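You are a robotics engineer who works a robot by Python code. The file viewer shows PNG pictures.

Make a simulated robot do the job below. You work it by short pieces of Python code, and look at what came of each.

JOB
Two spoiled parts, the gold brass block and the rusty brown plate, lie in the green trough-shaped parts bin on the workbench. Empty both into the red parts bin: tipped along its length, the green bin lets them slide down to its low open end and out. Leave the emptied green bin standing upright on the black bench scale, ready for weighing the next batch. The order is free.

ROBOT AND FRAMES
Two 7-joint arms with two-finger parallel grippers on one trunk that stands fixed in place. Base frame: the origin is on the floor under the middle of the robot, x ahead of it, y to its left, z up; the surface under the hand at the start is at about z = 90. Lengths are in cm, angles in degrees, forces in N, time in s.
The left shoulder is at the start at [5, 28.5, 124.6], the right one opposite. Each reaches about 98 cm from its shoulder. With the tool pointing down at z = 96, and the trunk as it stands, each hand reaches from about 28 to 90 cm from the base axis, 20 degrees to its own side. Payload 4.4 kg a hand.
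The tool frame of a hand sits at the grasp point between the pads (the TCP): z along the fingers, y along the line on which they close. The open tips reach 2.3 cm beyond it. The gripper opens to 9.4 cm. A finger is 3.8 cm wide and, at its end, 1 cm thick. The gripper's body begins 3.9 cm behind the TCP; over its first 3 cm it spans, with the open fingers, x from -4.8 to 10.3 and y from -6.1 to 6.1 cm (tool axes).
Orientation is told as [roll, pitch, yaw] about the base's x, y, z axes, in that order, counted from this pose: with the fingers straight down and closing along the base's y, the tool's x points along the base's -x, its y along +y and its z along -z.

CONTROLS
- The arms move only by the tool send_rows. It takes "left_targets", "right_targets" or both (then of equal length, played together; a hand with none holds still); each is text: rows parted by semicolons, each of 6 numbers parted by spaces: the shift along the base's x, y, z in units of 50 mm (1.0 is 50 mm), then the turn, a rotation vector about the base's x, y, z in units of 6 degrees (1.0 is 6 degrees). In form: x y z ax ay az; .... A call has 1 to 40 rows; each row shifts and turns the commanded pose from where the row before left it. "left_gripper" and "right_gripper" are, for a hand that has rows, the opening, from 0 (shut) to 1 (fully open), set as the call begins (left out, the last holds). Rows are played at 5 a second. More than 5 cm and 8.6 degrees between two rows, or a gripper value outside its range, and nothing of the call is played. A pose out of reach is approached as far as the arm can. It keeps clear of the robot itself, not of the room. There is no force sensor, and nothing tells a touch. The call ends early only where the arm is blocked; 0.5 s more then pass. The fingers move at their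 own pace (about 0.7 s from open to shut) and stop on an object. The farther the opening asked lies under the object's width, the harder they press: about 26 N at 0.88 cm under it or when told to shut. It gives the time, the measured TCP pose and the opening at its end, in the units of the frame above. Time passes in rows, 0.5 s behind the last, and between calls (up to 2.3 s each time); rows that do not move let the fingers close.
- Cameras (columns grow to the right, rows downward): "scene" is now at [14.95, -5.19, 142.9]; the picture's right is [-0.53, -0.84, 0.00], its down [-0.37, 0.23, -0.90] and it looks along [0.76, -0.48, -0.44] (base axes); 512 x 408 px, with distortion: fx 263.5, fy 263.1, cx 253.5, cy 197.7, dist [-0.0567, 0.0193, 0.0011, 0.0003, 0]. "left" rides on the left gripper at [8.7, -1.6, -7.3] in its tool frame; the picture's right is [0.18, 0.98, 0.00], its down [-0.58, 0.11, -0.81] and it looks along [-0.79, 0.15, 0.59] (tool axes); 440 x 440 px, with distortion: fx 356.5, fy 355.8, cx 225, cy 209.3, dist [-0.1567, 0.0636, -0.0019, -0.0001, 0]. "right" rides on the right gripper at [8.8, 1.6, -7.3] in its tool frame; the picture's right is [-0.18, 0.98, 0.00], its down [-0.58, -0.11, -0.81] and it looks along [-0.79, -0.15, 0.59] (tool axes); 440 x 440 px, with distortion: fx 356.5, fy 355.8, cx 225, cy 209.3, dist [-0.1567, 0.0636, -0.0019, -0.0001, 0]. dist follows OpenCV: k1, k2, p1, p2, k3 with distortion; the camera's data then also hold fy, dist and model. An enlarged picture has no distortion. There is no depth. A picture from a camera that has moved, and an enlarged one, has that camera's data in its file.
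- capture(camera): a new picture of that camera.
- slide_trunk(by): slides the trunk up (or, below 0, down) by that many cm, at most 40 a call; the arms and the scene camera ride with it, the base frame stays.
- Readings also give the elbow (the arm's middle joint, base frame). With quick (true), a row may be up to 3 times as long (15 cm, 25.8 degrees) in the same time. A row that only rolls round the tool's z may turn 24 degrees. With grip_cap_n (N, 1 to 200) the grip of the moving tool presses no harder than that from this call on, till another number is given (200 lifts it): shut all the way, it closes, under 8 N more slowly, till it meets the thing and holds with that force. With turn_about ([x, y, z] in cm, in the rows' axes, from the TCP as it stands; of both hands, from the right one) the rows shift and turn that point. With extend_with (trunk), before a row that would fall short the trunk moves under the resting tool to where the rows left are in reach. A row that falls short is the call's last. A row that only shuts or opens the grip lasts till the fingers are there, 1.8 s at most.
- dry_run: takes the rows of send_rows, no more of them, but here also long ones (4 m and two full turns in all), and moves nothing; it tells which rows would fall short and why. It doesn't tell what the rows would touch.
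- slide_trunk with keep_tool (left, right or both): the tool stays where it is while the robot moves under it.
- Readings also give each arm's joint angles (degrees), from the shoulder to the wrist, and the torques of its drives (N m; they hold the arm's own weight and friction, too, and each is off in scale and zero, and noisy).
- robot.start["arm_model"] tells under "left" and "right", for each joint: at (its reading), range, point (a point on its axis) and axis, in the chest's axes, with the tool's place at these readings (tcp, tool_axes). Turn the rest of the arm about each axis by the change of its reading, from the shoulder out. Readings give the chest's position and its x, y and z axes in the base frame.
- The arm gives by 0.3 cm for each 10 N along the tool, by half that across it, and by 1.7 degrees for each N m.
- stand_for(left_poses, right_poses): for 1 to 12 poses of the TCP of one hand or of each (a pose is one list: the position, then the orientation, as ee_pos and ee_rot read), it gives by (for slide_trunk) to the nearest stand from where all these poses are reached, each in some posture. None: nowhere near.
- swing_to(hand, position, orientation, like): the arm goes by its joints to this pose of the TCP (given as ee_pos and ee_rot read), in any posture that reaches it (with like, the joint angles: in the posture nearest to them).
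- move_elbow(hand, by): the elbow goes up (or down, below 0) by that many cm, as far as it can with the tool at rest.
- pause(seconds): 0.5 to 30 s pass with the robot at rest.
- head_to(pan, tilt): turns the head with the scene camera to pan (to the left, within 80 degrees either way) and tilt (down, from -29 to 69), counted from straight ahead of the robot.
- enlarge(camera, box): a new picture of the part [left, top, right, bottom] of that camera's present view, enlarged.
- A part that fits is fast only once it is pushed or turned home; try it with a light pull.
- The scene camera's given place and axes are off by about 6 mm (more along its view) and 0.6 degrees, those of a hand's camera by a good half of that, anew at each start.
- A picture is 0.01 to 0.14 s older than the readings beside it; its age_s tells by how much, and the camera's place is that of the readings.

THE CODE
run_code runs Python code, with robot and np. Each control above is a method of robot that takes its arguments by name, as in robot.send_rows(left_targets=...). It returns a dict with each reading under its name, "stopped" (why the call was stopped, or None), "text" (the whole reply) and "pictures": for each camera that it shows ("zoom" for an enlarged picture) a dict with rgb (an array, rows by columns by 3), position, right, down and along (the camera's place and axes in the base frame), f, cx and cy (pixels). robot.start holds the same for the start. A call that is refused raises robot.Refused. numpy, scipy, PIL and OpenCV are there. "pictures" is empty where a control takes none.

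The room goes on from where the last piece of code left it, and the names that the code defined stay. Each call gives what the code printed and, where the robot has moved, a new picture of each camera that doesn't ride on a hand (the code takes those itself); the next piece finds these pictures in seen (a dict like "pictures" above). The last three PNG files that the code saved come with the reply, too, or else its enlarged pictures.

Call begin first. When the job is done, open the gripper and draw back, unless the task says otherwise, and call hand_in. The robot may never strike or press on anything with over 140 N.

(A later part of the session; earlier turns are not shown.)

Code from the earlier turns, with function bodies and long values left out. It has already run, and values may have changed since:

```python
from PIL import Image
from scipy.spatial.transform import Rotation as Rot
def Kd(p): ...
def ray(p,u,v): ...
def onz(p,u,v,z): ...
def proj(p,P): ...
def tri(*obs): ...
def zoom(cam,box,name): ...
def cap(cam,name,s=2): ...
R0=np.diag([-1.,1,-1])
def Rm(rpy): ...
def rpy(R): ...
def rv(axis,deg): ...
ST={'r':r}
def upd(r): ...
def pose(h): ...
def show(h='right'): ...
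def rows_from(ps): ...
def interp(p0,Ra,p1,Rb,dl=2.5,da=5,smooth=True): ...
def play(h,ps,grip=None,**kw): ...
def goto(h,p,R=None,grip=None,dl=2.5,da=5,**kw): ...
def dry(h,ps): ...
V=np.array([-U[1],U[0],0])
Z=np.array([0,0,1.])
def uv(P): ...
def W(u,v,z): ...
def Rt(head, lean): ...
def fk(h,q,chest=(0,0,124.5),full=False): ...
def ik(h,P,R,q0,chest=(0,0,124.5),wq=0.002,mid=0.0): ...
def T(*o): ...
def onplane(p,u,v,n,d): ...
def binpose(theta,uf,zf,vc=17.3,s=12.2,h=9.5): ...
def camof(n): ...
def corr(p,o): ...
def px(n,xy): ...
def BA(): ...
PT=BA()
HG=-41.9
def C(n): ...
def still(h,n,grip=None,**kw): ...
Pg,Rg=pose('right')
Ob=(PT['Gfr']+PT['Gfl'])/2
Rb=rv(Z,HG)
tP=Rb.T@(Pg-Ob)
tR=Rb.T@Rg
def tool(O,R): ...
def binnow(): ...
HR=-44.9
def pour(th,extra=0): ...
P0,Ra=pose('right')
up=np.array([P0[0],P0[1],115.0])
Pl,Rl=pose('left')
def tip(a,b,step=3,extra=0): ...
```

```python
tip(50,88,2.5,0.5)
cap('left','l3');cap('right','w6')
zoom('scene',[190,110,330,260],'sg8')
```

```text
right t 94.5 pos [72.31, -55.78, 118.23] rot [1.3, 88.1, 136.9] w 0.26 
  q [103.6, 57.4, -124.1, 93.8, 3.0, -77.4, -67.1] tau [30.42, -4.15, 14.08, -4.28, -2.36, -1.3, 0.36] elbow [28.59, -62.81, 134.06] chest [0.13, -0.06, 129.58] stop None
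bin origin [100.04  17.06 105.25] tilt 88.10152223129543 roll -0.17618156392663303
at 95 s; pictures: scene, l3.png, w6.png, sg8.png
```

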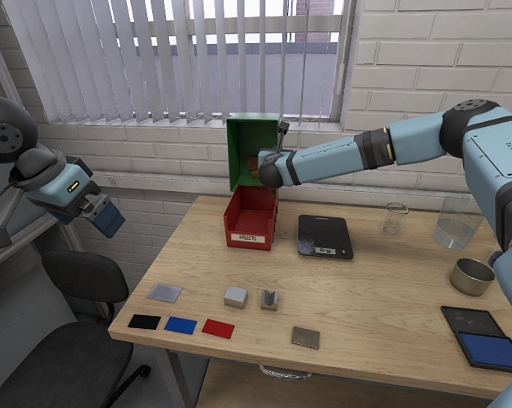

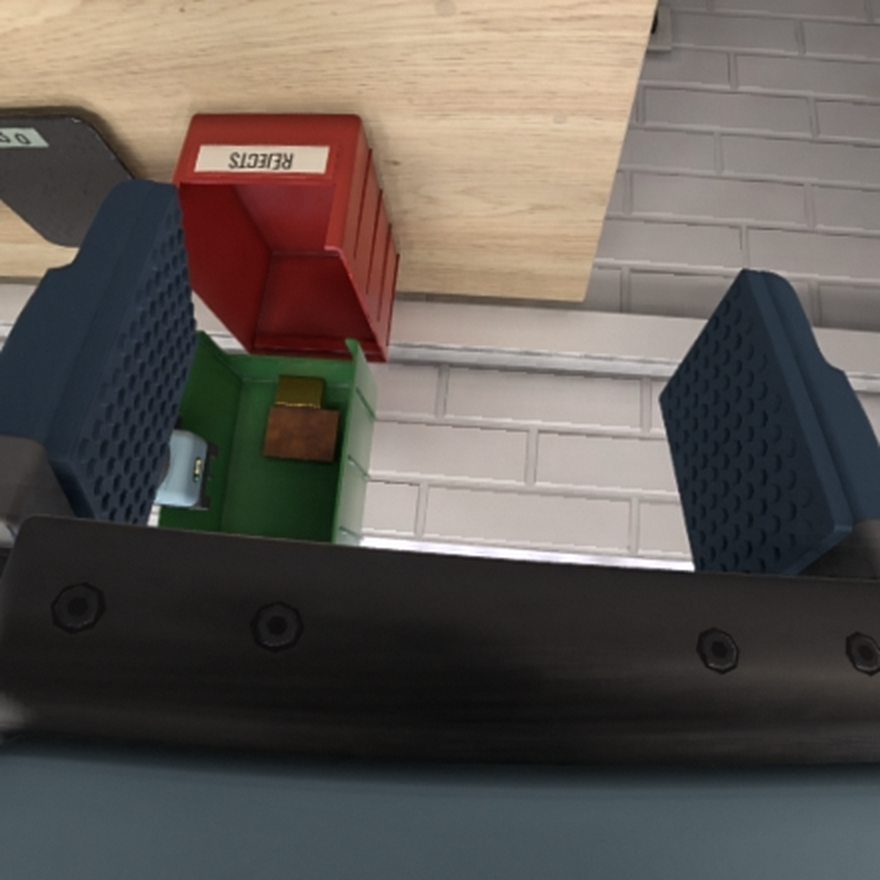

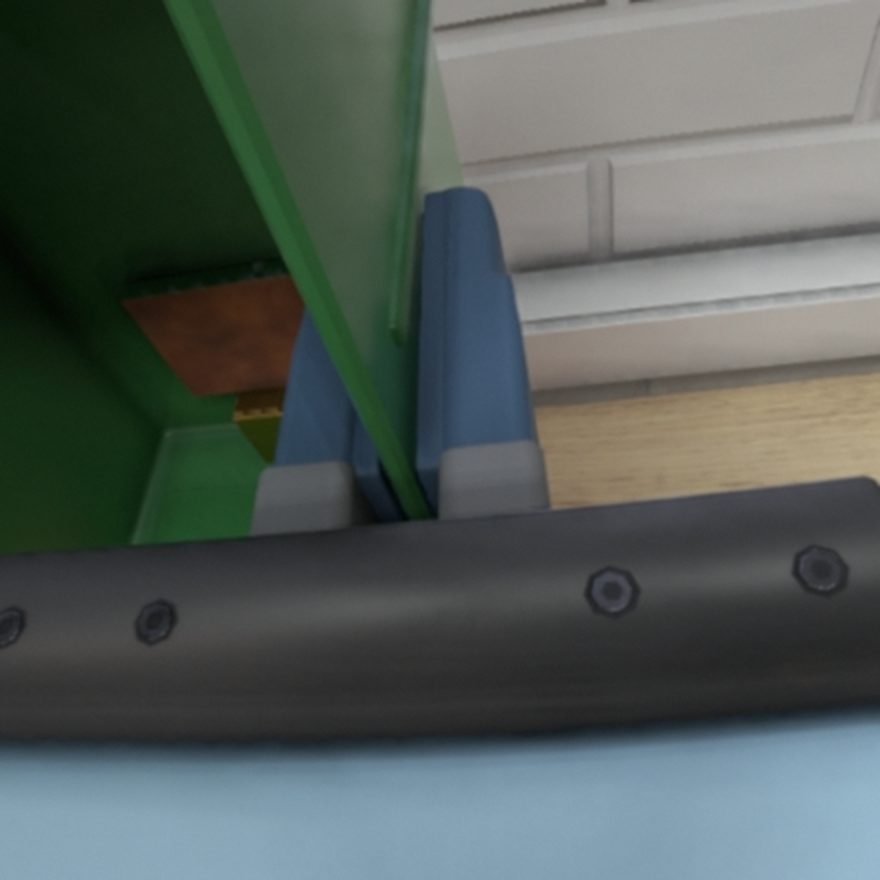

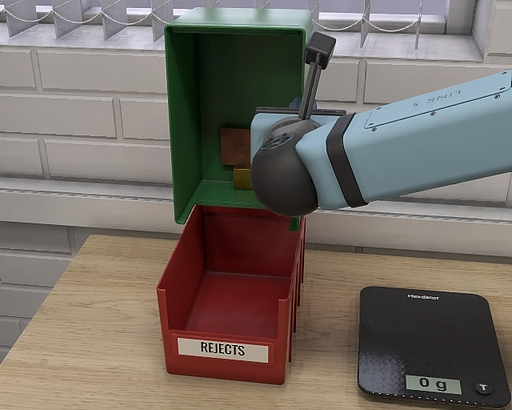

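```python
tip(88,108,1.25,-0.4)
upd(robot.pause(seconds=1))
cap('left','l4');cap('right','w7')
zoom('scene',[190,110,330,260],'sg9')
```

```text
right t 98.2 pos [69.71, -53.33, 117.17] rot [-178.8, 71.2, -42.4] w 0.26 
  q [95.1, 56.3, -122.9, 94.9, -20.2, -91.8, -59.7] tau [26.85, -1.19, 11.35, -2.81, -1.35, -1.13, 0.07] elbow [29.89, -62.29, 131.22] chest [0.01, -0.02, 130.02] stop None
bin origin [100.35  17.26 108.34] tilt 108.78674342603236 roll 0.6141561306086526
at 99 s; pictures: scene, l4.png, w7.png, sg9.png
```

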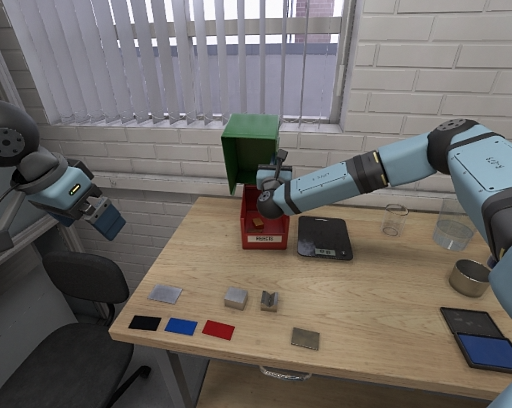

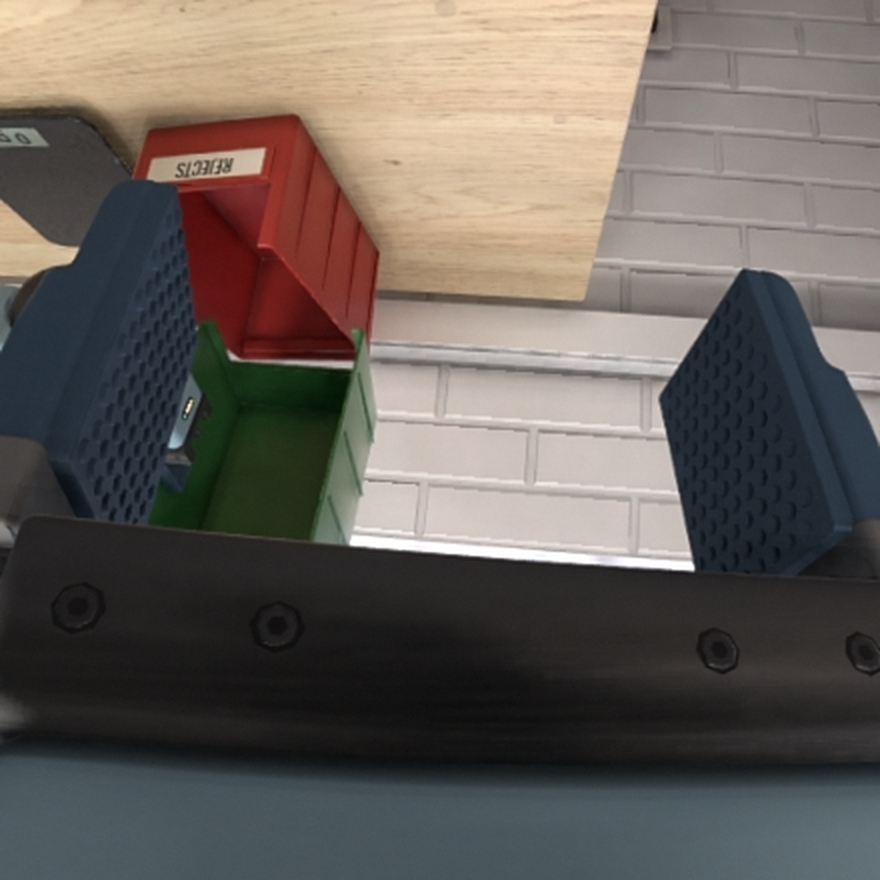

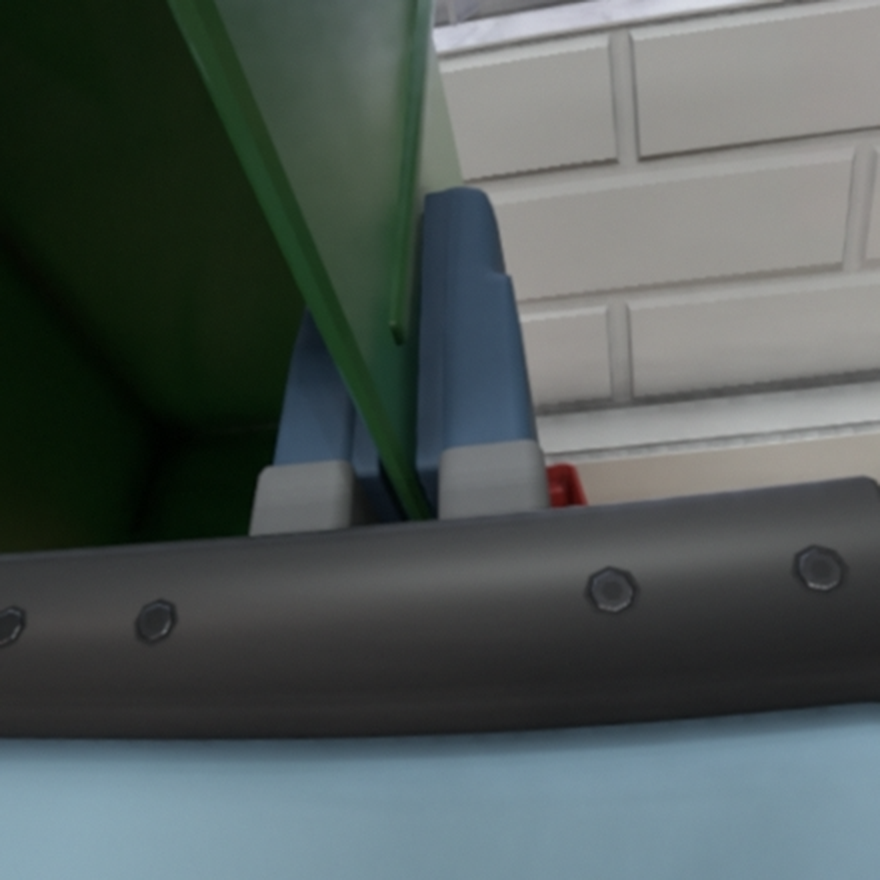

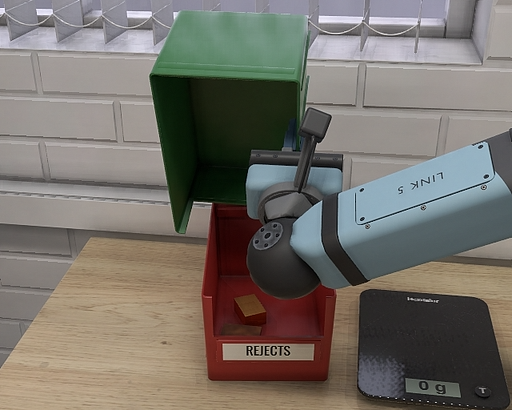

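```python
zoom('left',[40,40,210,210],'lz')
P,Rr=pose('right')
goto('right',P+[0,0,4],Rr,dl=1)
tip(108,0,4,4)
zoom('scene',[200,150,330,270],'sr2')
cap('left','l5')
```

```text
right t 101.3 pos [69.74, -53.28, 120.83] rot [179.8, 71.6, -43.8] w 0.26 
  q [98.3, 58.2, -121.3, 97.2, -19.0, -89.7, -64.1] tau [26.45, -2.3, 11.76, -2.36, -1.33, -0.97, 0.05] elbow [28.18, -63.36, 132.52] chest [0.02, -0.03, 130.02] stop None
right t 107.9 pos [72.94, -56.37, 118.45] rot [-1.2, 0.3, 135.3] w 0.26 
  q [100.8, 50.8, -102.9, 59.1, 98.8, -88.6, -127.7] tau [30.63, -2.33, 10.44, -2.76, 0.21, 0.18, -0.16] elbow [32.58, -59.74, 134.48] chest [0.05, -0.02, 129.63] stop None
bin origin [ 79.11  17.5  108.88] tilt 0.30035042826987474 roll 0.1994733545251268
at 108 s; pictures: scene, lz.png, sr2.png, l5.png
```

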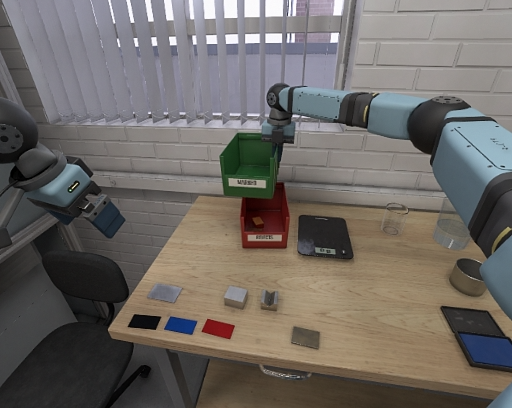

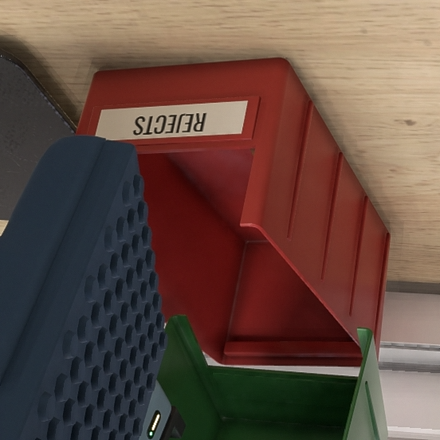

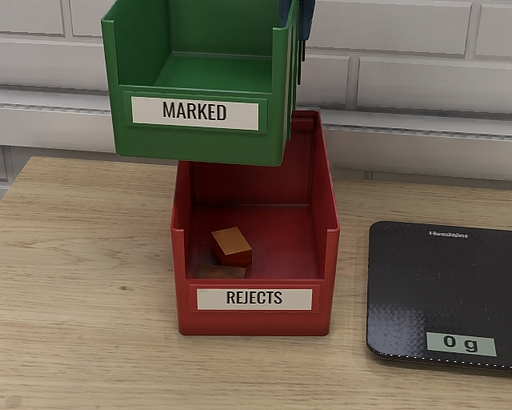

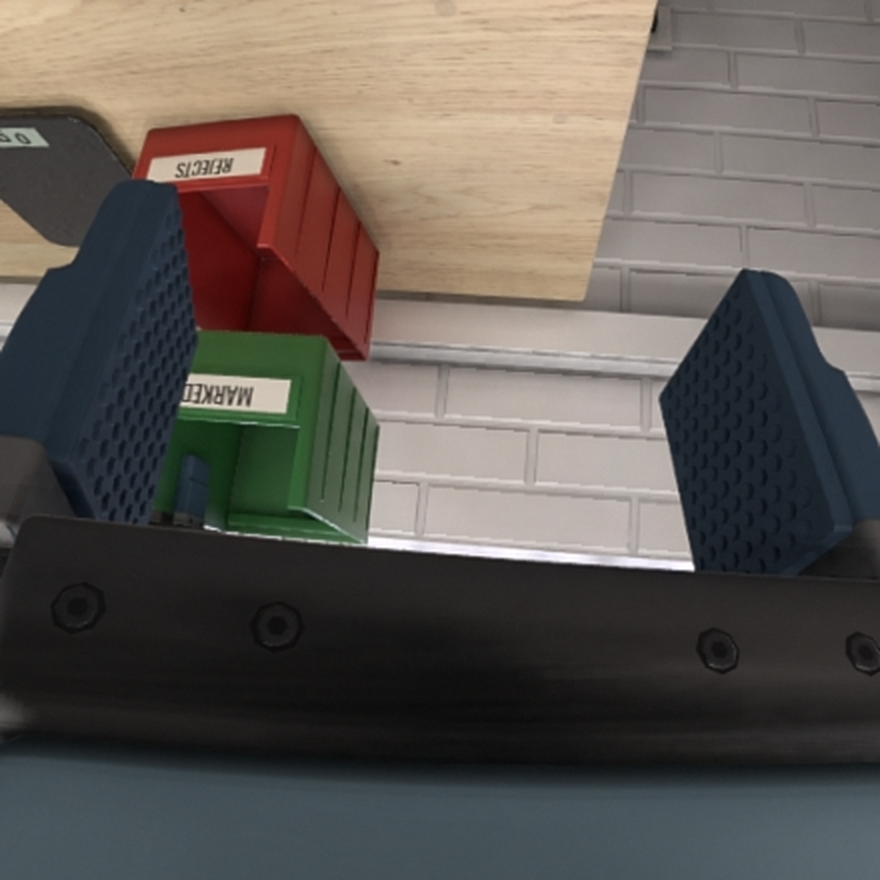

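```python
c=C('sr2')
for k,xy in dict(fl=(172,229),fr=(340,229),br=(319,111)).items(): print('red now',k,uv(onz(c,*xy,102.5)))
for k,xy in dict(fl=(172,229),fr=(340,229)).items(): print(' bottom',uv(onz(c,xy[0]+(7 if k=='fl' else -11),335,90.05)))
print('before',[uv(onz(C('sg8'),*xy,102.5)) for xy in [(157,288),(291,299)]])
print('l: now',uv(onz(C('l5'),*px('w',(274,248)),102.5)),uv(onz(C('l5'),*px('w',(367,359)),102.5)),'before',uv(onz(C('l3'),*px('w',(338,249)),102.5)),uv(onz(C('l3'),*px('w',(386,361)),102.5)))
for n,xys in dict(v1=[(343,0),(362,130),(400,166),(640,133),(668,90),(664,0)],w5=[(667,245),(687,490),(710,203),(870,188)],v2=[(755,0),(762,140),(870,170)]).items():
    for xy in xys: print('scale',n,uv(onz(C(n),*px(n,xy),92)))
for xy in [(107,115),(125,103),(335,124),(362,140),(411,325),(385,338),(125,302),(103,280)]: print('scale ss',uv(onz(C('ss'),*xy,92)))
print('T',[uv(onz(C('v1'),*px('v',xy),92.3)) for xy in [(614,72),(596,92),(633,92),(614,111)]])
zoom('scene',[285,195,415,275],'ss2')
```

```text
red now fl [ 78.14  19.75 102.5 ]
red now fr [ 80.19   5.11 102.5 ]
red now br [102.96   8.01 102.5 ]
 bottom [78.51 19.51 90.05]
 bottom [80.51  5.35 90.05]
before [array([ 78.33,  24.93, 102.5 ]), array([ 78.27,   9.98, 102.5 ])]
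l: now [ 78.18  20.03 102.5 ] [100.41  22.68 102.5 ] before [ 78.02  24.93 102.5 ] [100.55  24.63 102.5 ]
scale v1 [85.71  1.79 92.  ]
scale v1 [78.81  1.99 92.  ]
scale v1 [76.53  0.21 92.  ]
scale v1 [ 76.32 -13.01  92.  ]
scale v1 [ 78.33 -14.7   92.  ]
scale v1 [ 82.84 -14.92  92.  ]
scale w5 [96.58  1.67 92.  ]
scale w5 [82.98  2.03 92.  ]
scale w5 [98.56 -0.94 92.  ]
scale w5 [98.29 -9.67 92.  ]
scale v2 [85.88  2.02 92.  ]
scale v2 [78.81  2.1  92.  ]
scale v2 [76.52 -3.75 92.  ]
scale ss [96.13  1.67 92.  ]
scale ss [98.    0.41 92.  ]
scale ss [ 98.14 -13.81  92.  ]
scale ss [ 96.43 -15.3   92.  ]
scale ss [ 77.56 -14.82  92.  ]
scale ss [ 76.16 -13.21  92.  ]
scale ss [76.28  0.71 92.  ]
scale ss [77.98  1.94 92.  ]
T [array([ 79.6 , -11.93,  92.3 ]), array([ 78.73, -10.88,  92.3 ]), array([ 78.46, -12.81,  92.3 ]), array([ 77.63, -11.71,  92.3 ])]
at 108 s; pictures: ss2.png
```

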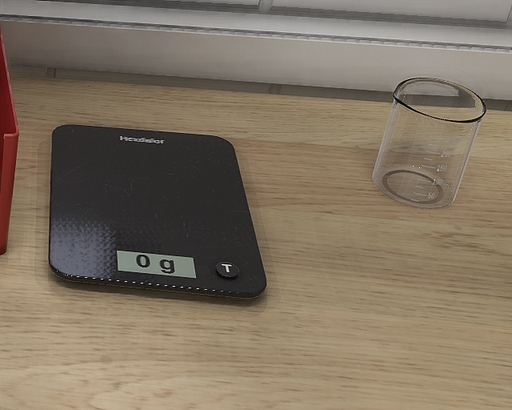

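```python
print('beaker',uv(onz(C('ss2'),415,190,90)),uv(onz(C('ss2'),374,180,90)))
def atcentre(u,v,z,head):
    B=rv(Z,head); return tool(W(u,v,z)-B@np.array([11.6,0,0]),B)
O,B=binnow();c0=uv(O+B@np.array([11.6,0,0]));print(c0)
ps=[pose('right')]
for t in np.linspace(0,1,33)[1:]:
    s=0.5*t+0.5*(3*t*t-2*t**3)
    ps.append(atcentre(c0[0]+(89.0-c0[0])*s,c0[1]+(-7.9-c0[1])*s,108.5,-44.9-89.9*s))
r=dry('right',ps+[atcentre(89,-7.9,92,-134.8)])
if 'every row' in r['text']:
    play('right',ps);show()
    O,B=binnow();print(uv(O+B@np.array([11.6,0,0])),Rot.from_matrix(B).as_euler('xyz',degrees=True))
    zoom('scene',[230,150,400,280],'sp1');cap('right','w8')
```

```text
beaker [ 94.54 -31.26  90.  ] [ 95.6  -27.97  90.  ]
[ 90.71  17.38 108.94]
every row is in reach
right t 115.5 pos [52.71, -63.27, 117.84] rot [-1.1, -0.3, 44.8] w 0.26 
  q [106.1, 81.4, -102.3, 94.0, 91.9, -92.5, -32.4] tau [17.3, -5.99, 12.6, -1.69, -0.13, 0.04, -0.19] elbow [12.82, -69.32, 131.76] chest [0.01, 0.09, 129.7] stop None
[ 89.12  -7.94 108.33] [   0.1    0.3 -135.1]
at 115 s; pictures: scene, sp1.png, w8.png
```

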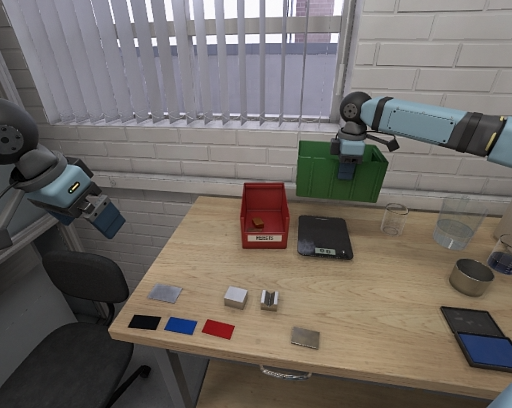

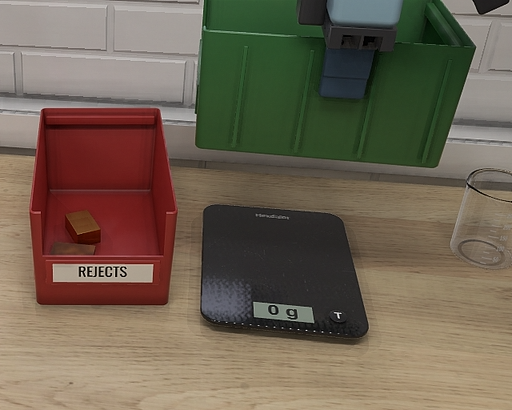

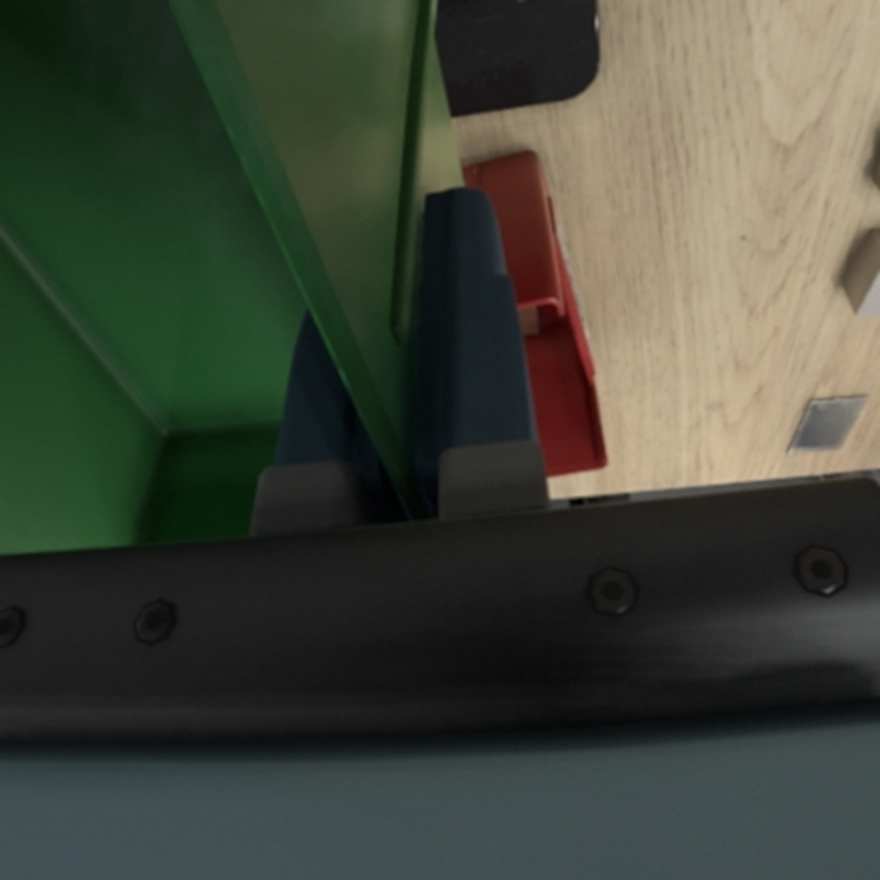

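```python
print('red fr',uv(onz(C('w8'),*px('w',(556,299)),102.5)))
def bc():
    O,B=binnow();print('bin centre',uv(O+B@np.array([11.6,0,0])),Rot.from_matrix(B).as_euler('xyz',degrees=True))
goto('right',*atcentre(89,-7.9,104,-134.8),dl=1.5);bc()
goto('right',*atcentre(89,-7.9,94,-134.8),dl=1.0);bc()
zoom('scene',[240,170,390,280],'sp2');cap('right','w9')
```

```text
red fr [ 79.96   4.77 102.5 ]
right t 116.7 pos [52.66, -62.76, 113.63] rot [-0.7, 0.1, 45.4] w 0.26 
  q [102.1, 81.3, -103.5, 94.6, 91.0, -88.1, -32.4] tau [18.15, -4.83, 12.66, -1.96, -0.07, -0.01, -0.23] elbow [13.07, -69.83, 131.02] chest [0.02, 0.1, 129.7] stop None
bin centre [ 88.66  -7.6  104.06] [  -0.3   -0.1 -134.5]
right t 119.8 pos [52.7, -63.3, 103.42] rot [-0.8, 0.0, 44.8] w 0.26 
  q [92.0, 79.8, -106.6, 92.2, 89.0, -74.9, -32.4] tau [18.05, 0.17, 11.97, -1.31, -0.16, -0.01, -0.17] elbow [14.52, -69.56, 130.03] chest [0.15, -0.07, 130.01] stop None
bin centre [89.09 -8.02 93.86] [  -0.2    0.  -135.1]
at 120 s; pictures: scene, sp2.png, w9.png
```

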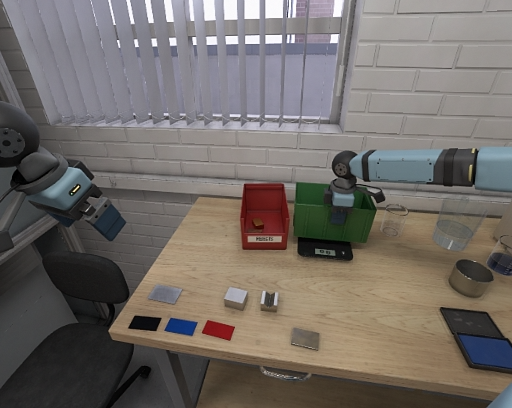

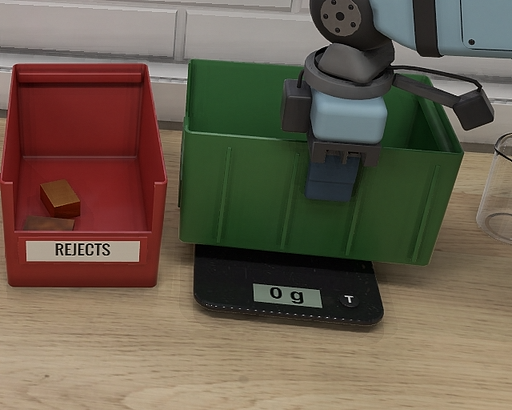

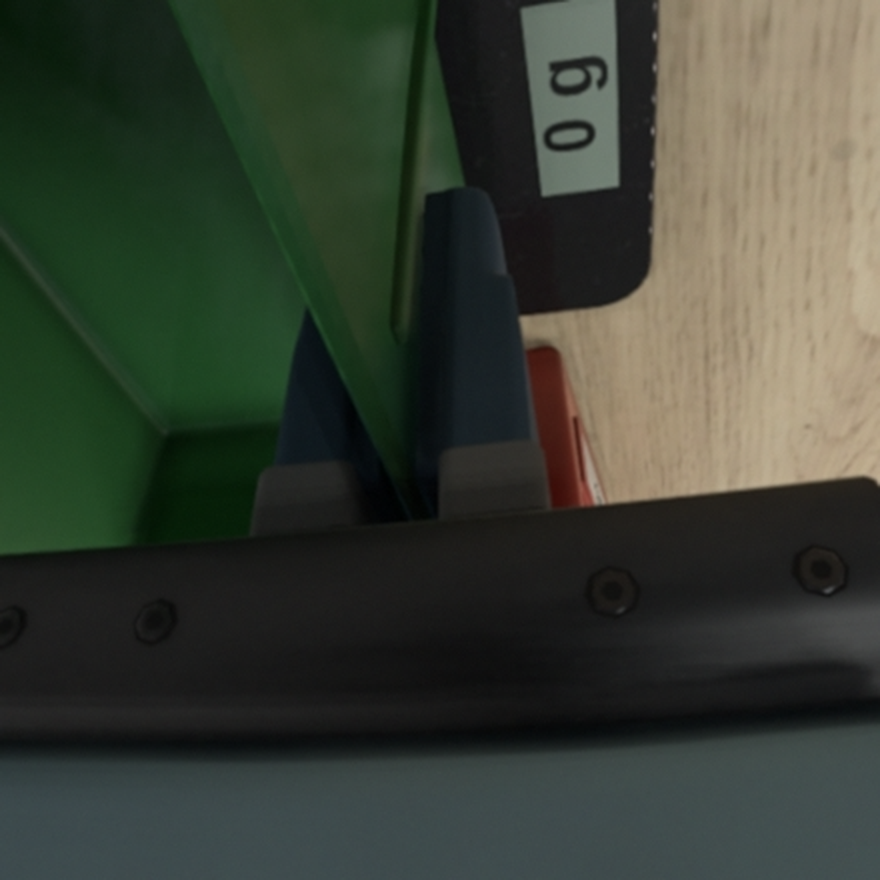

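```python
def nudge(h,d,n=2):
    d=np.array(d,float)/5/n
    upd(robot.send_rows(**{h+'_targets':'; '.join(['%.4f %.4f %.4f 0 0 0'%tuple(d)]*n)}))
nudge('right',W(-0.3,0.3,-1.3),4);bc()
ims=[robot.capture(camera='right')['pictures']['right']['rgb'][:220,200:360]]
for i in range(2):
    nudge('right',[0,0,-0.25]);bc();print(ST['r']['right_joint torques'])
    ims.append(robot.capture(camera='right')['pictures']['right']['rgb'][:220,200:360])
Image.fromarray(np.hstack([np.rot90(i,-1) for i in ims])).save('disp.png')
```

```text
bin centre [89.01 -7.68 92.53] [  -0.2    0.  -135. ]
bin centre [88.92 -7.54 92.52] [  -0.2    0.  -135. ]
[18.08, 0.32, 11.83, -1.69, -0.11, 0.07, -0.15]
bin centre [88.87 -7.71 92.16] [  -0.2    0.  -135. ]
[18.11, 0.31, 11.86, -1.56, -0.07, 0.06, -0.18]
at 122 s; pictures: scene, disp.png
```

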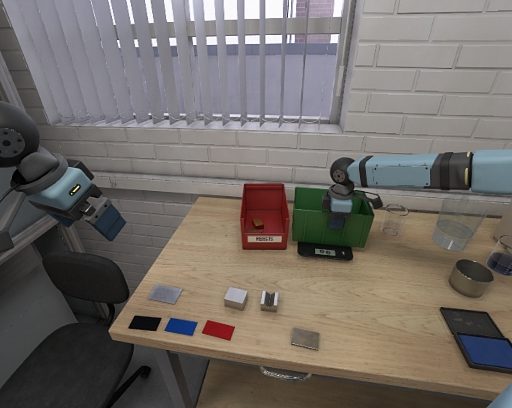

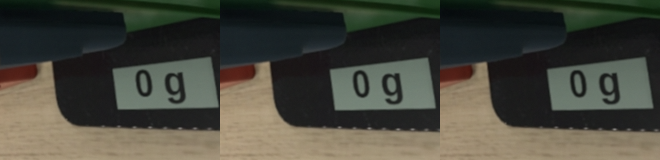

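```python
def disp():
    return np.rot90(robot.capture(camera='right')['pictures']['right']['rgb'][:220,200:360],-1)
nudge('right',[0,0,-0.25]);bc();print(ST['r']['right_joint torques'])
upd(robot.pause(seconds=0.7))
Image.fromarray(disp()).resize((440,320)).save('disp.png')
```

```text
bin centre [88.95 -7.73 92.05] [   0.2   -0.2 -134.8]
[17.32, 1.03, 11.31, -1.45, 0.08, 0.01, -0.15]
at 124 s; pictures: scene, disp.png
```

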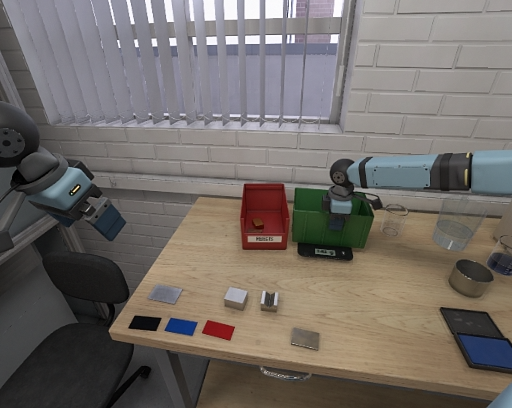

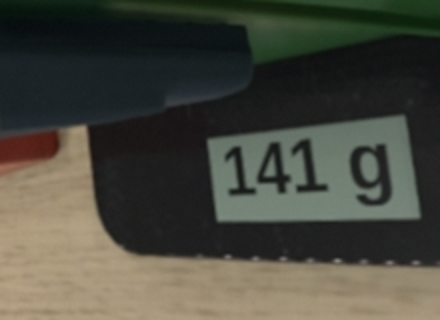

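```python
nudge('right',[0,0,-0.1]);bc()
d1=disp()
still('right',3,grip=0.15)
still('right',3,grip=0.45)
d2=disp()
P,Rr=pose('right')
goto('right',P+[0,0,13],Rr,dl=1.2)
Image.fromarray(np.hstack([d1,d2])).save('disp.png')
zoom('scene',[235,170,385,280],'sp3');cap('right','w10')
```

```text
bin centre [88.94 -7.72 92.05] [   0.2   -0.1 -134.8]
right t 125.4 pos [52.74, -62.98, 101.57] rot [-1.1, -0.4, 45.0] w 1.43 
  q [89.8, 79.1, -107.0, 92.0, 88.6, -71.9, -31.9] tau [15.97, 1.2, 10.51, -1.41, 0.15, -0.1, -0.24] elbow [14.83, -69.47, 129.62] chest [0.11, -0.03, 130.01] stop None
right t 126.6 pos [52.73, -62.98, 101.56] rot [-1.1, -0.4, 45.0] w 4.2 
  q [89.8, 79.1, -107.0, 91.9, 88.6, -71.9, -31.9] tau [16.41, 0.62, 10.56, -1.17, 0.11, -0.12, -0.2] elbow [14.83, -69.47, 129.62] chest [0.11, -0.03, 130.01] stop None
right t 130.1 pos [52.64, -63.05, 114.51] rot [-1.1, -0.4, 45.0] w 4.2 
  q [97.3, 81.8, -97.4, 94.7, 90.3, -88.8, -32.2] tau [15.39, -2.7, 10.8, -1.54, 0.14, -0.12, -0.19] elbow [12.76, -69.88, 130.7] chest [0.11, -0.03, 130.01] stop None
at 130 s; pictures: scene, disp.png, sp3.png, w10.png
```

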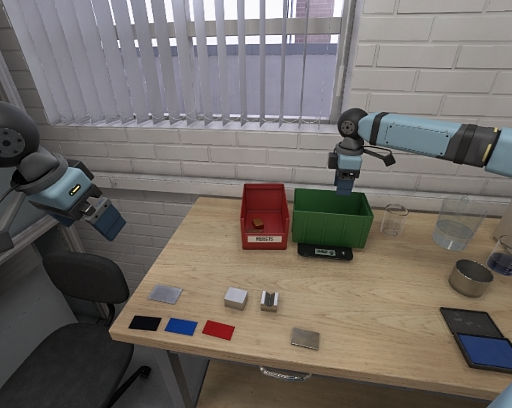

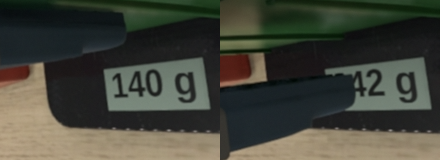

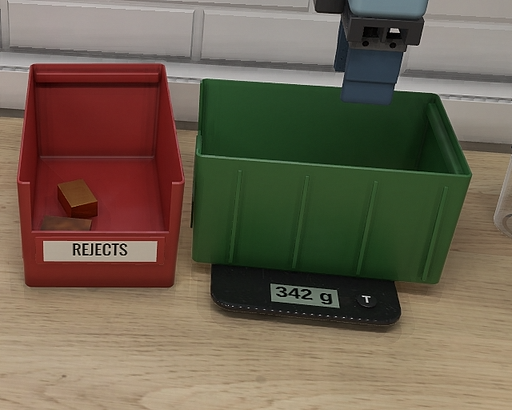

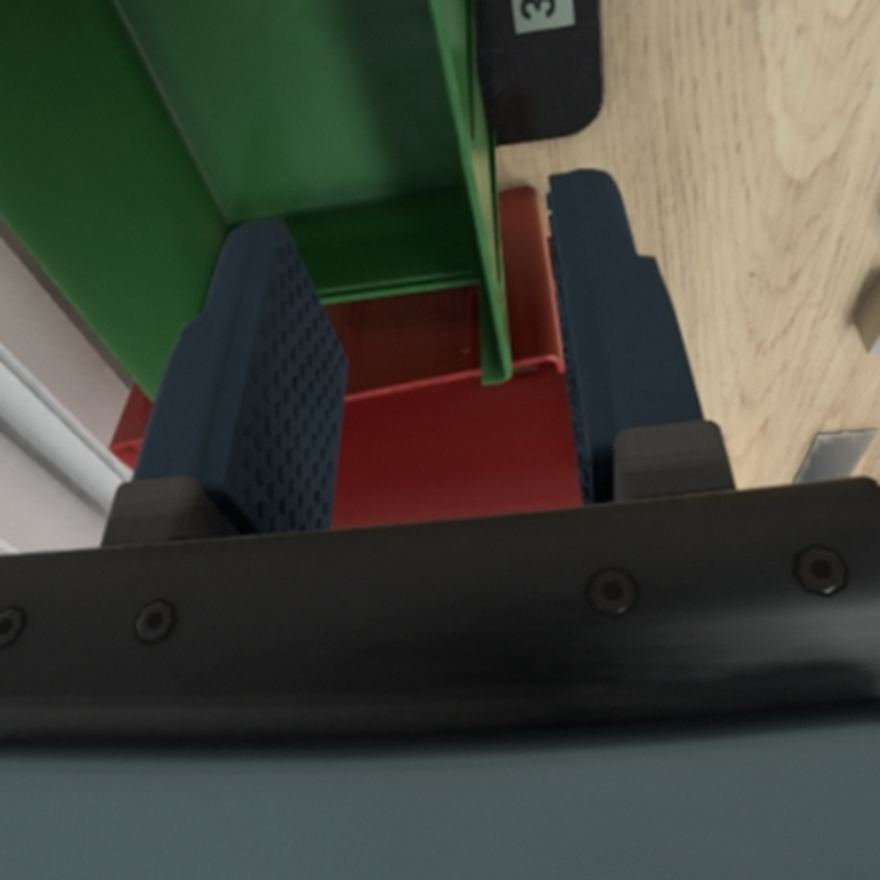

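```python
goto('right',W(80,0,120),Rt(-100,15),da=6)
goto('right',W(80,14,122),Rt(-44,50),da=6)
cap('right','w11')
goto('right',W(80,22,116),Rt(-37,35))
cap('right','w12')
zoom('scene',[215,170,315,260],'sr3')
```

```text
right t 132.5 pos [57.63, -55.45, 120.08] rot [0.0, 15.1, 80.1] w 4.2 
  q [102.4, 69.0, -98.9, 95.2, 82.2, -101.0, -55.5] tau [20.02, -3.16, 10.79, -1.98, -0.07, -0.21, -0.14] elbow [21.66, -66.97, 133.79] chest [-0.06, 0.05, 130.57] stop None
right t 136.1 pos [67.2, -45.36, 121.9] rot [0.1, 50.4, 135.9] w 4.2 
  q [104.2, 57.9, -105.4, 103.3, 46.0, -85.4, -87.5] tau [23.5, -2.16, 10.94, -2.43, -0.72, -0.26, -0.16] elbow [28.36, -63.09, 135.22] chest [-0.03, -0.1, 130.15] stop None
right t 138.1 pos [73.02, -40.06, 115.88] rot [0.1, 34.8, 143.0] w 4.2 
  q [99.1, 48.4, -103.9, 89.8, 61.2, -77.1, -96.5] tau [27.84, -0.81, 10.96, -2.15, -0.49, -0.09, -0.18] elbow [34.02, -58.78, 134.0] chest [0.04, 0.05, 129.68] stop None
at 138 s; pictures: scene, w11.png, w12.png, sr3.png
```

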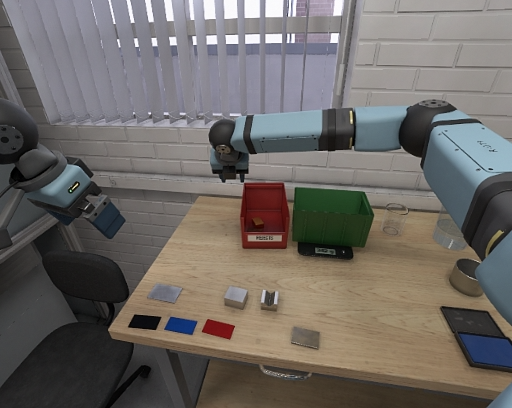

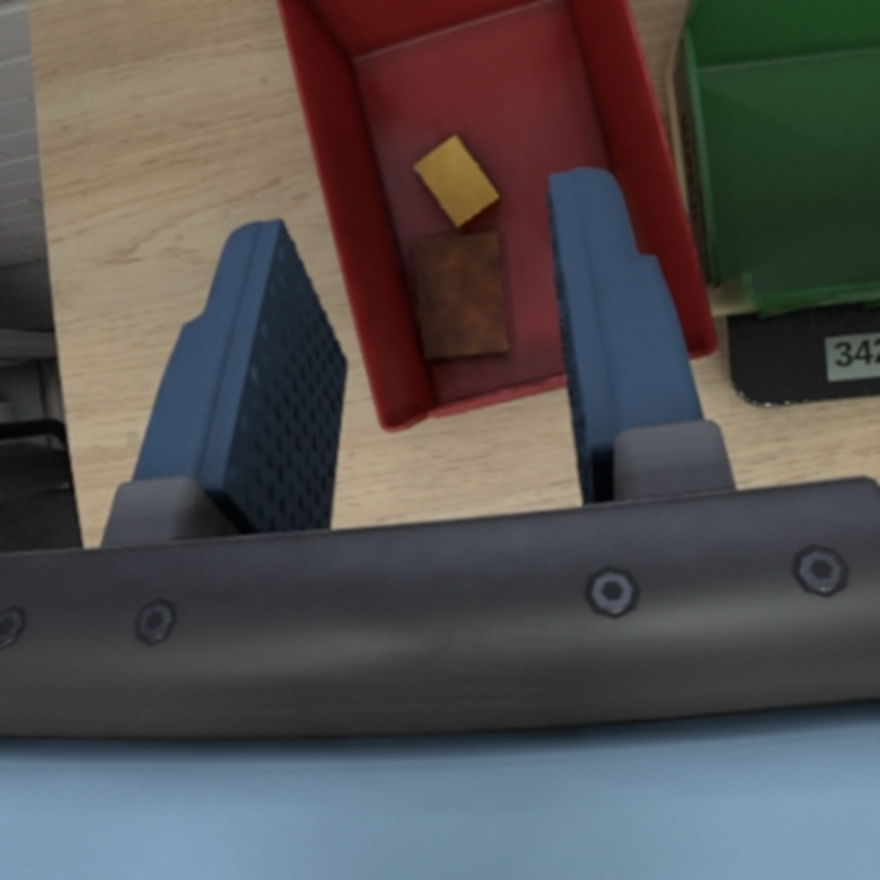

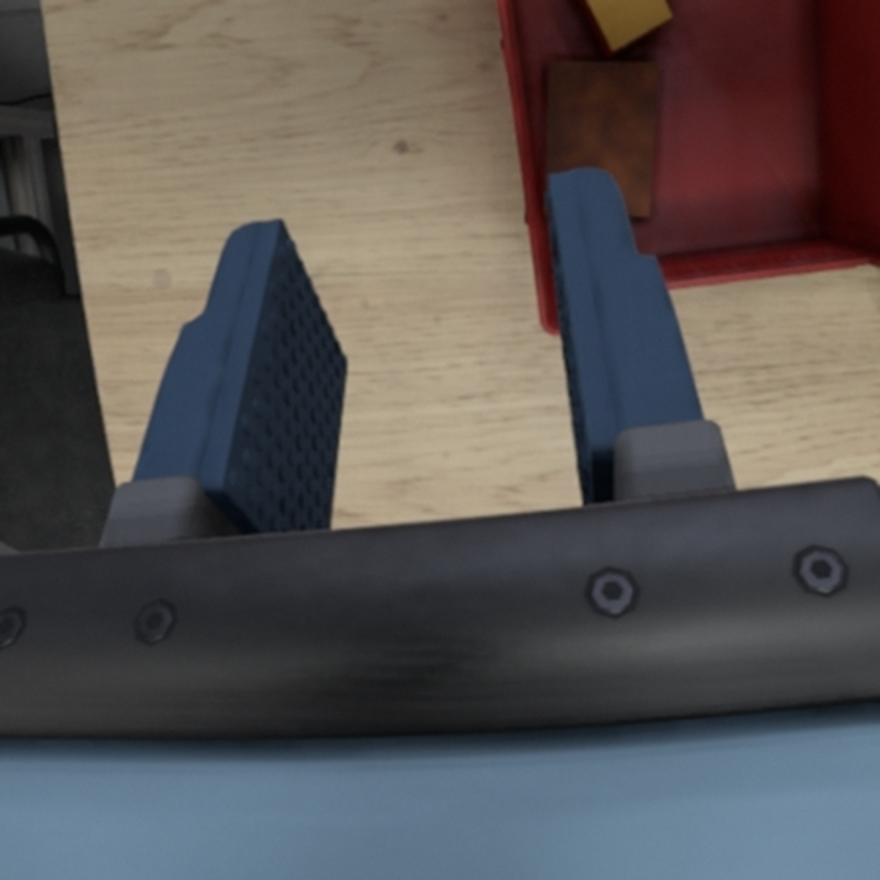

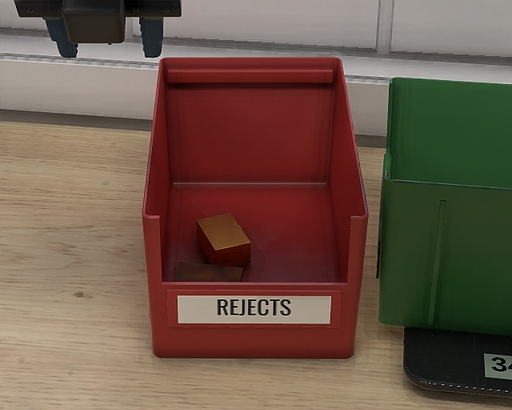

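```python
zr=102.4
pts={}
for n,k,xy in [('w11','fl',(383,431)),('w11','fr',(716,352)),('w11','l2',(277,0)),('w12','fl',(543,332)),('w12','l2',(498,0)),('sr3','fl',(142,215)),('sr3','fr',(368,215)),('sr3','bl',(160,57)),('sr3','br',(341,57))]:
    pts[n,k]=onz(C(n),*px(n,xy),zr);print(n,k,uv(pts[n,k]))
fl=(pts['w11','fl']+pts['w12','fl'])/2
hd=[np.degrees(np.arctan2(*(pts[n,b]-pts[n,'fl'])[[1,0]])) for n,b in [('w11','l2'),('w12','l2'),('sr3','bl')]];print(hd)
H1=float(np.mean(hd));B1=rv(Z,H1)
G1=fl+B1@np.array([6.75,-0.15,0]);G1[2]=99.7;print(uv(G1))
B2=rv(Z,HR);G2=PT['Rfl']+B2@np.array([6.75,-0.15,0]);G2[2]=99.7;print(uv(G2))
dry('right',[pose('right'),(G1+[0,0,12],Rt(H1,0)),(G1,Rt(H1,0)),(G2+[0,0,1],Rt(HR,0)),(G2,Rt(HR,0)),(G2+[0,0,15],Rt(HR,0))])
goto('right',G1+[0,0,13],Rt(H1,0))
goto('right',G1+[0,0,6.5],Rt(H1,0),dl=1.5)
cap('right','w13')
```

```text
w11 fl [ 78.27  19.75 102.4 ]
w11 fr [ 80.01   5.15 102.4 ]
w11 l2 [ 98.48  22.35 102.4 ]
w12 fl [ 78.12  19.83 102.4 ]
w12 l2 [ 88.8   21.19 102.4 ]
sr3 fl [ 78.35  19.92 102.4 ]
sr3 fr [ 80.43   5.13 102.4 ]
sr3 bl [101.31  22.82 102.4 ]
sr3 br [103.37   7.96 102.4 ]
[np.float64(-36.66563599705398), np.float64(-36.69771474186404), np.float64(-36.80331484268146)]
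[84.91 20.49 99.7 ]
[85.15 24.57 99.7 ]
every row is in reach
right t 140.6 pos [75.32, -44.12, 112.84] rot [-0.3, 0.2, 143.2] w 4.2 
  q [92.5, 43.2, -96.6, 63.2, 93.9, -86.1, -123.4] tau [31.4, 0.46, 9.3, -1.71, 0.05, -0.01, -0.15] elbow [37.13, -55.6, 131.11] chest [-0.09, -0.02, 130.1] stop None
right t 142.1 pos [75.17, -44.39, 106.06] rot [0.2, -0.3, 143.0] w 4.2 
  q [88.6, 42.6, -98.9, 61.9, 93.9, -81.1, -124.0] tau [30.99, 1.51, 9.53, -1.74, 0.08, -0.03, -0.15] elbow [37.2, -55.59, 128.51] chest [0.02, -0.06, 129.7] stop None
at 142 s; pictures: scene, w13.png
```

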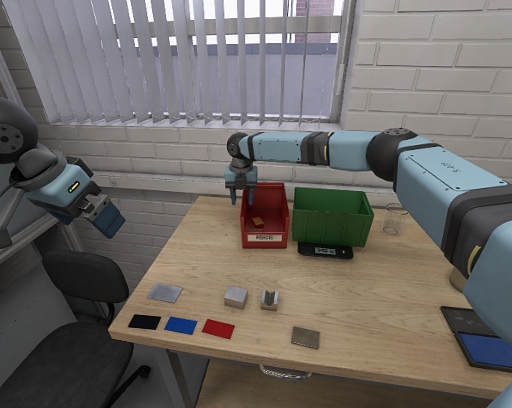

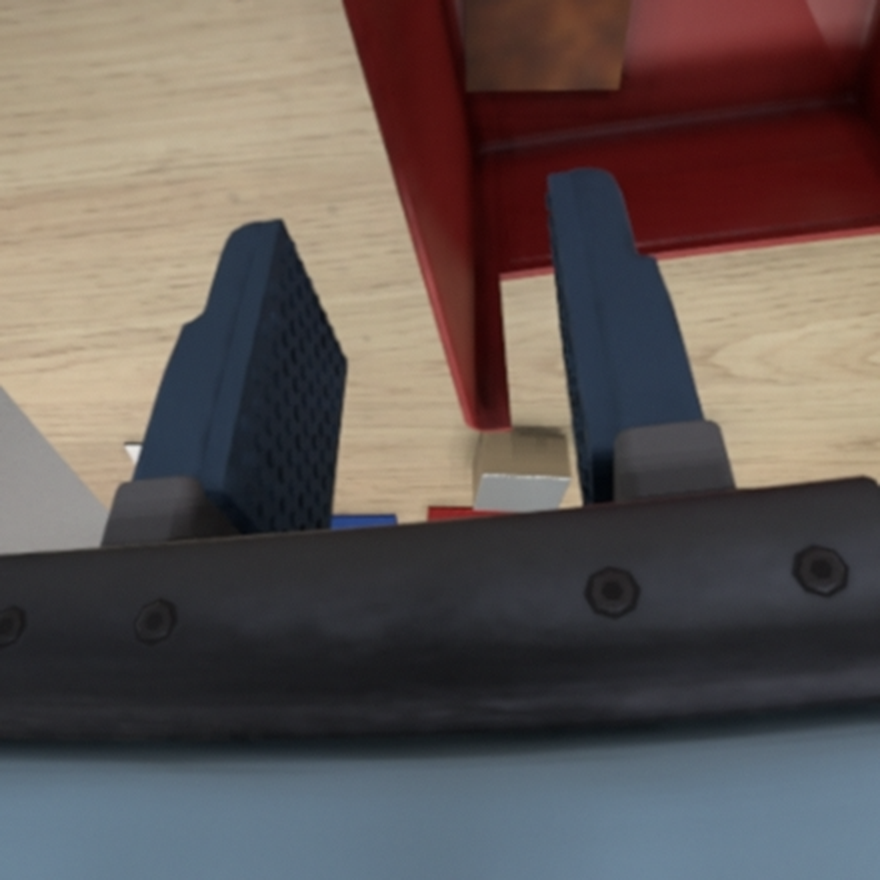

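```python
Rr1=rv(B1[:,0],-1.2)@Rt(H1,0)
goto('right',G1,Rr1,dl=1.0)
still('right',2,grip=0.18)
still('right',4,grip=0.0)
Pr,Rr_=pose('right');print(uv(Pr))
w=ST['r']['right_width']
if 0.1<w<0.45:
    goto('right',Pr+[0,0,1.2]+0.3*V,Rr_,dl=0.4)
    dR=rv(Z,HR-H1);Pt=G2+dR@(Pr-G1)
    goto('right',Pt+[0,0,1.2],dR@Rr_,dl=0.7,da=1.5)
zoom('scene',[205,150,385,280],'sr4');cap('right','w14')
```

```text
right t 144.5 pos [75.34, -44.06, 99.75] rot [1.2, 0.1, 143.7] w 4.2 
  q [83.1, 40.3, -99.1, 58.7, 91.7, -76.6, -125.1] tau [31.8, 2.87, 8.69, -1.56, 0.06, -0.19, -0.16] elbow [37.98, -54.25, 125.75] chest [-0.06, 0.02, 130.12] stop None
right t 145.5 pos [75.39, -44.15, 99.94] rot [1.2, 0.1, 143.7] w 1.67 
  q [83.1, 40.2, -99.0, 58.4, 91.7, -76.6, -125.2] tau [31.25, 2.45, 8.86, -1.73, 0.12, -0.11, -0.19] elbow [38.07, -54.35, 125.6] chest [-0.02, 0.0, 130.11] stop None
right t 146.7 pos [75.38, -44.16, 99.94] rot [1.3, 0.2, 143.4] w 0.28 
  q [83.1, 40.2, -99.1, 58.4, 91.7, -76.7, -124.8] tau [31.82, 2.0, 9.04, -1.62, 0.07, 0.1, -0.37] elbow [38.07, -54.35, 125.6] chest [-0.03, 0.0, 130.1] stop None
[84.9  20.6  99.94]
right t 148.8 pos [75.6, -43.98, 101.12] rot [0.8, -0.1, 143.7] w 0.28 
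  q [83.7, 40.3, -98.3, 58.7, 91.9, -77.6, -125.2] tau [37.47, 2.97, 11.13, -1.8, -0.46, -0.37, -0.17] elbow [38.12, -54.27, 125.96] chest [0.13, -0.06, 130.19] stop None
right t 150.8 pos [78.4, -41.23, 100.91] rot [1.5, 0.3, 135.4] w 0.28 
  q [83.3, 34.3, -97.5, 51.4, 91.6, -78.9, -118.0] tau [38.45, 2.26, 10.2, -1.98, -0.45, -0.33, -0.17] elbow [40.46, -50.17, 125.58] chest [0.15, -0.05, 130.19] stop None
at 151 s; pictures: scene, sr4.png, w14.png
```

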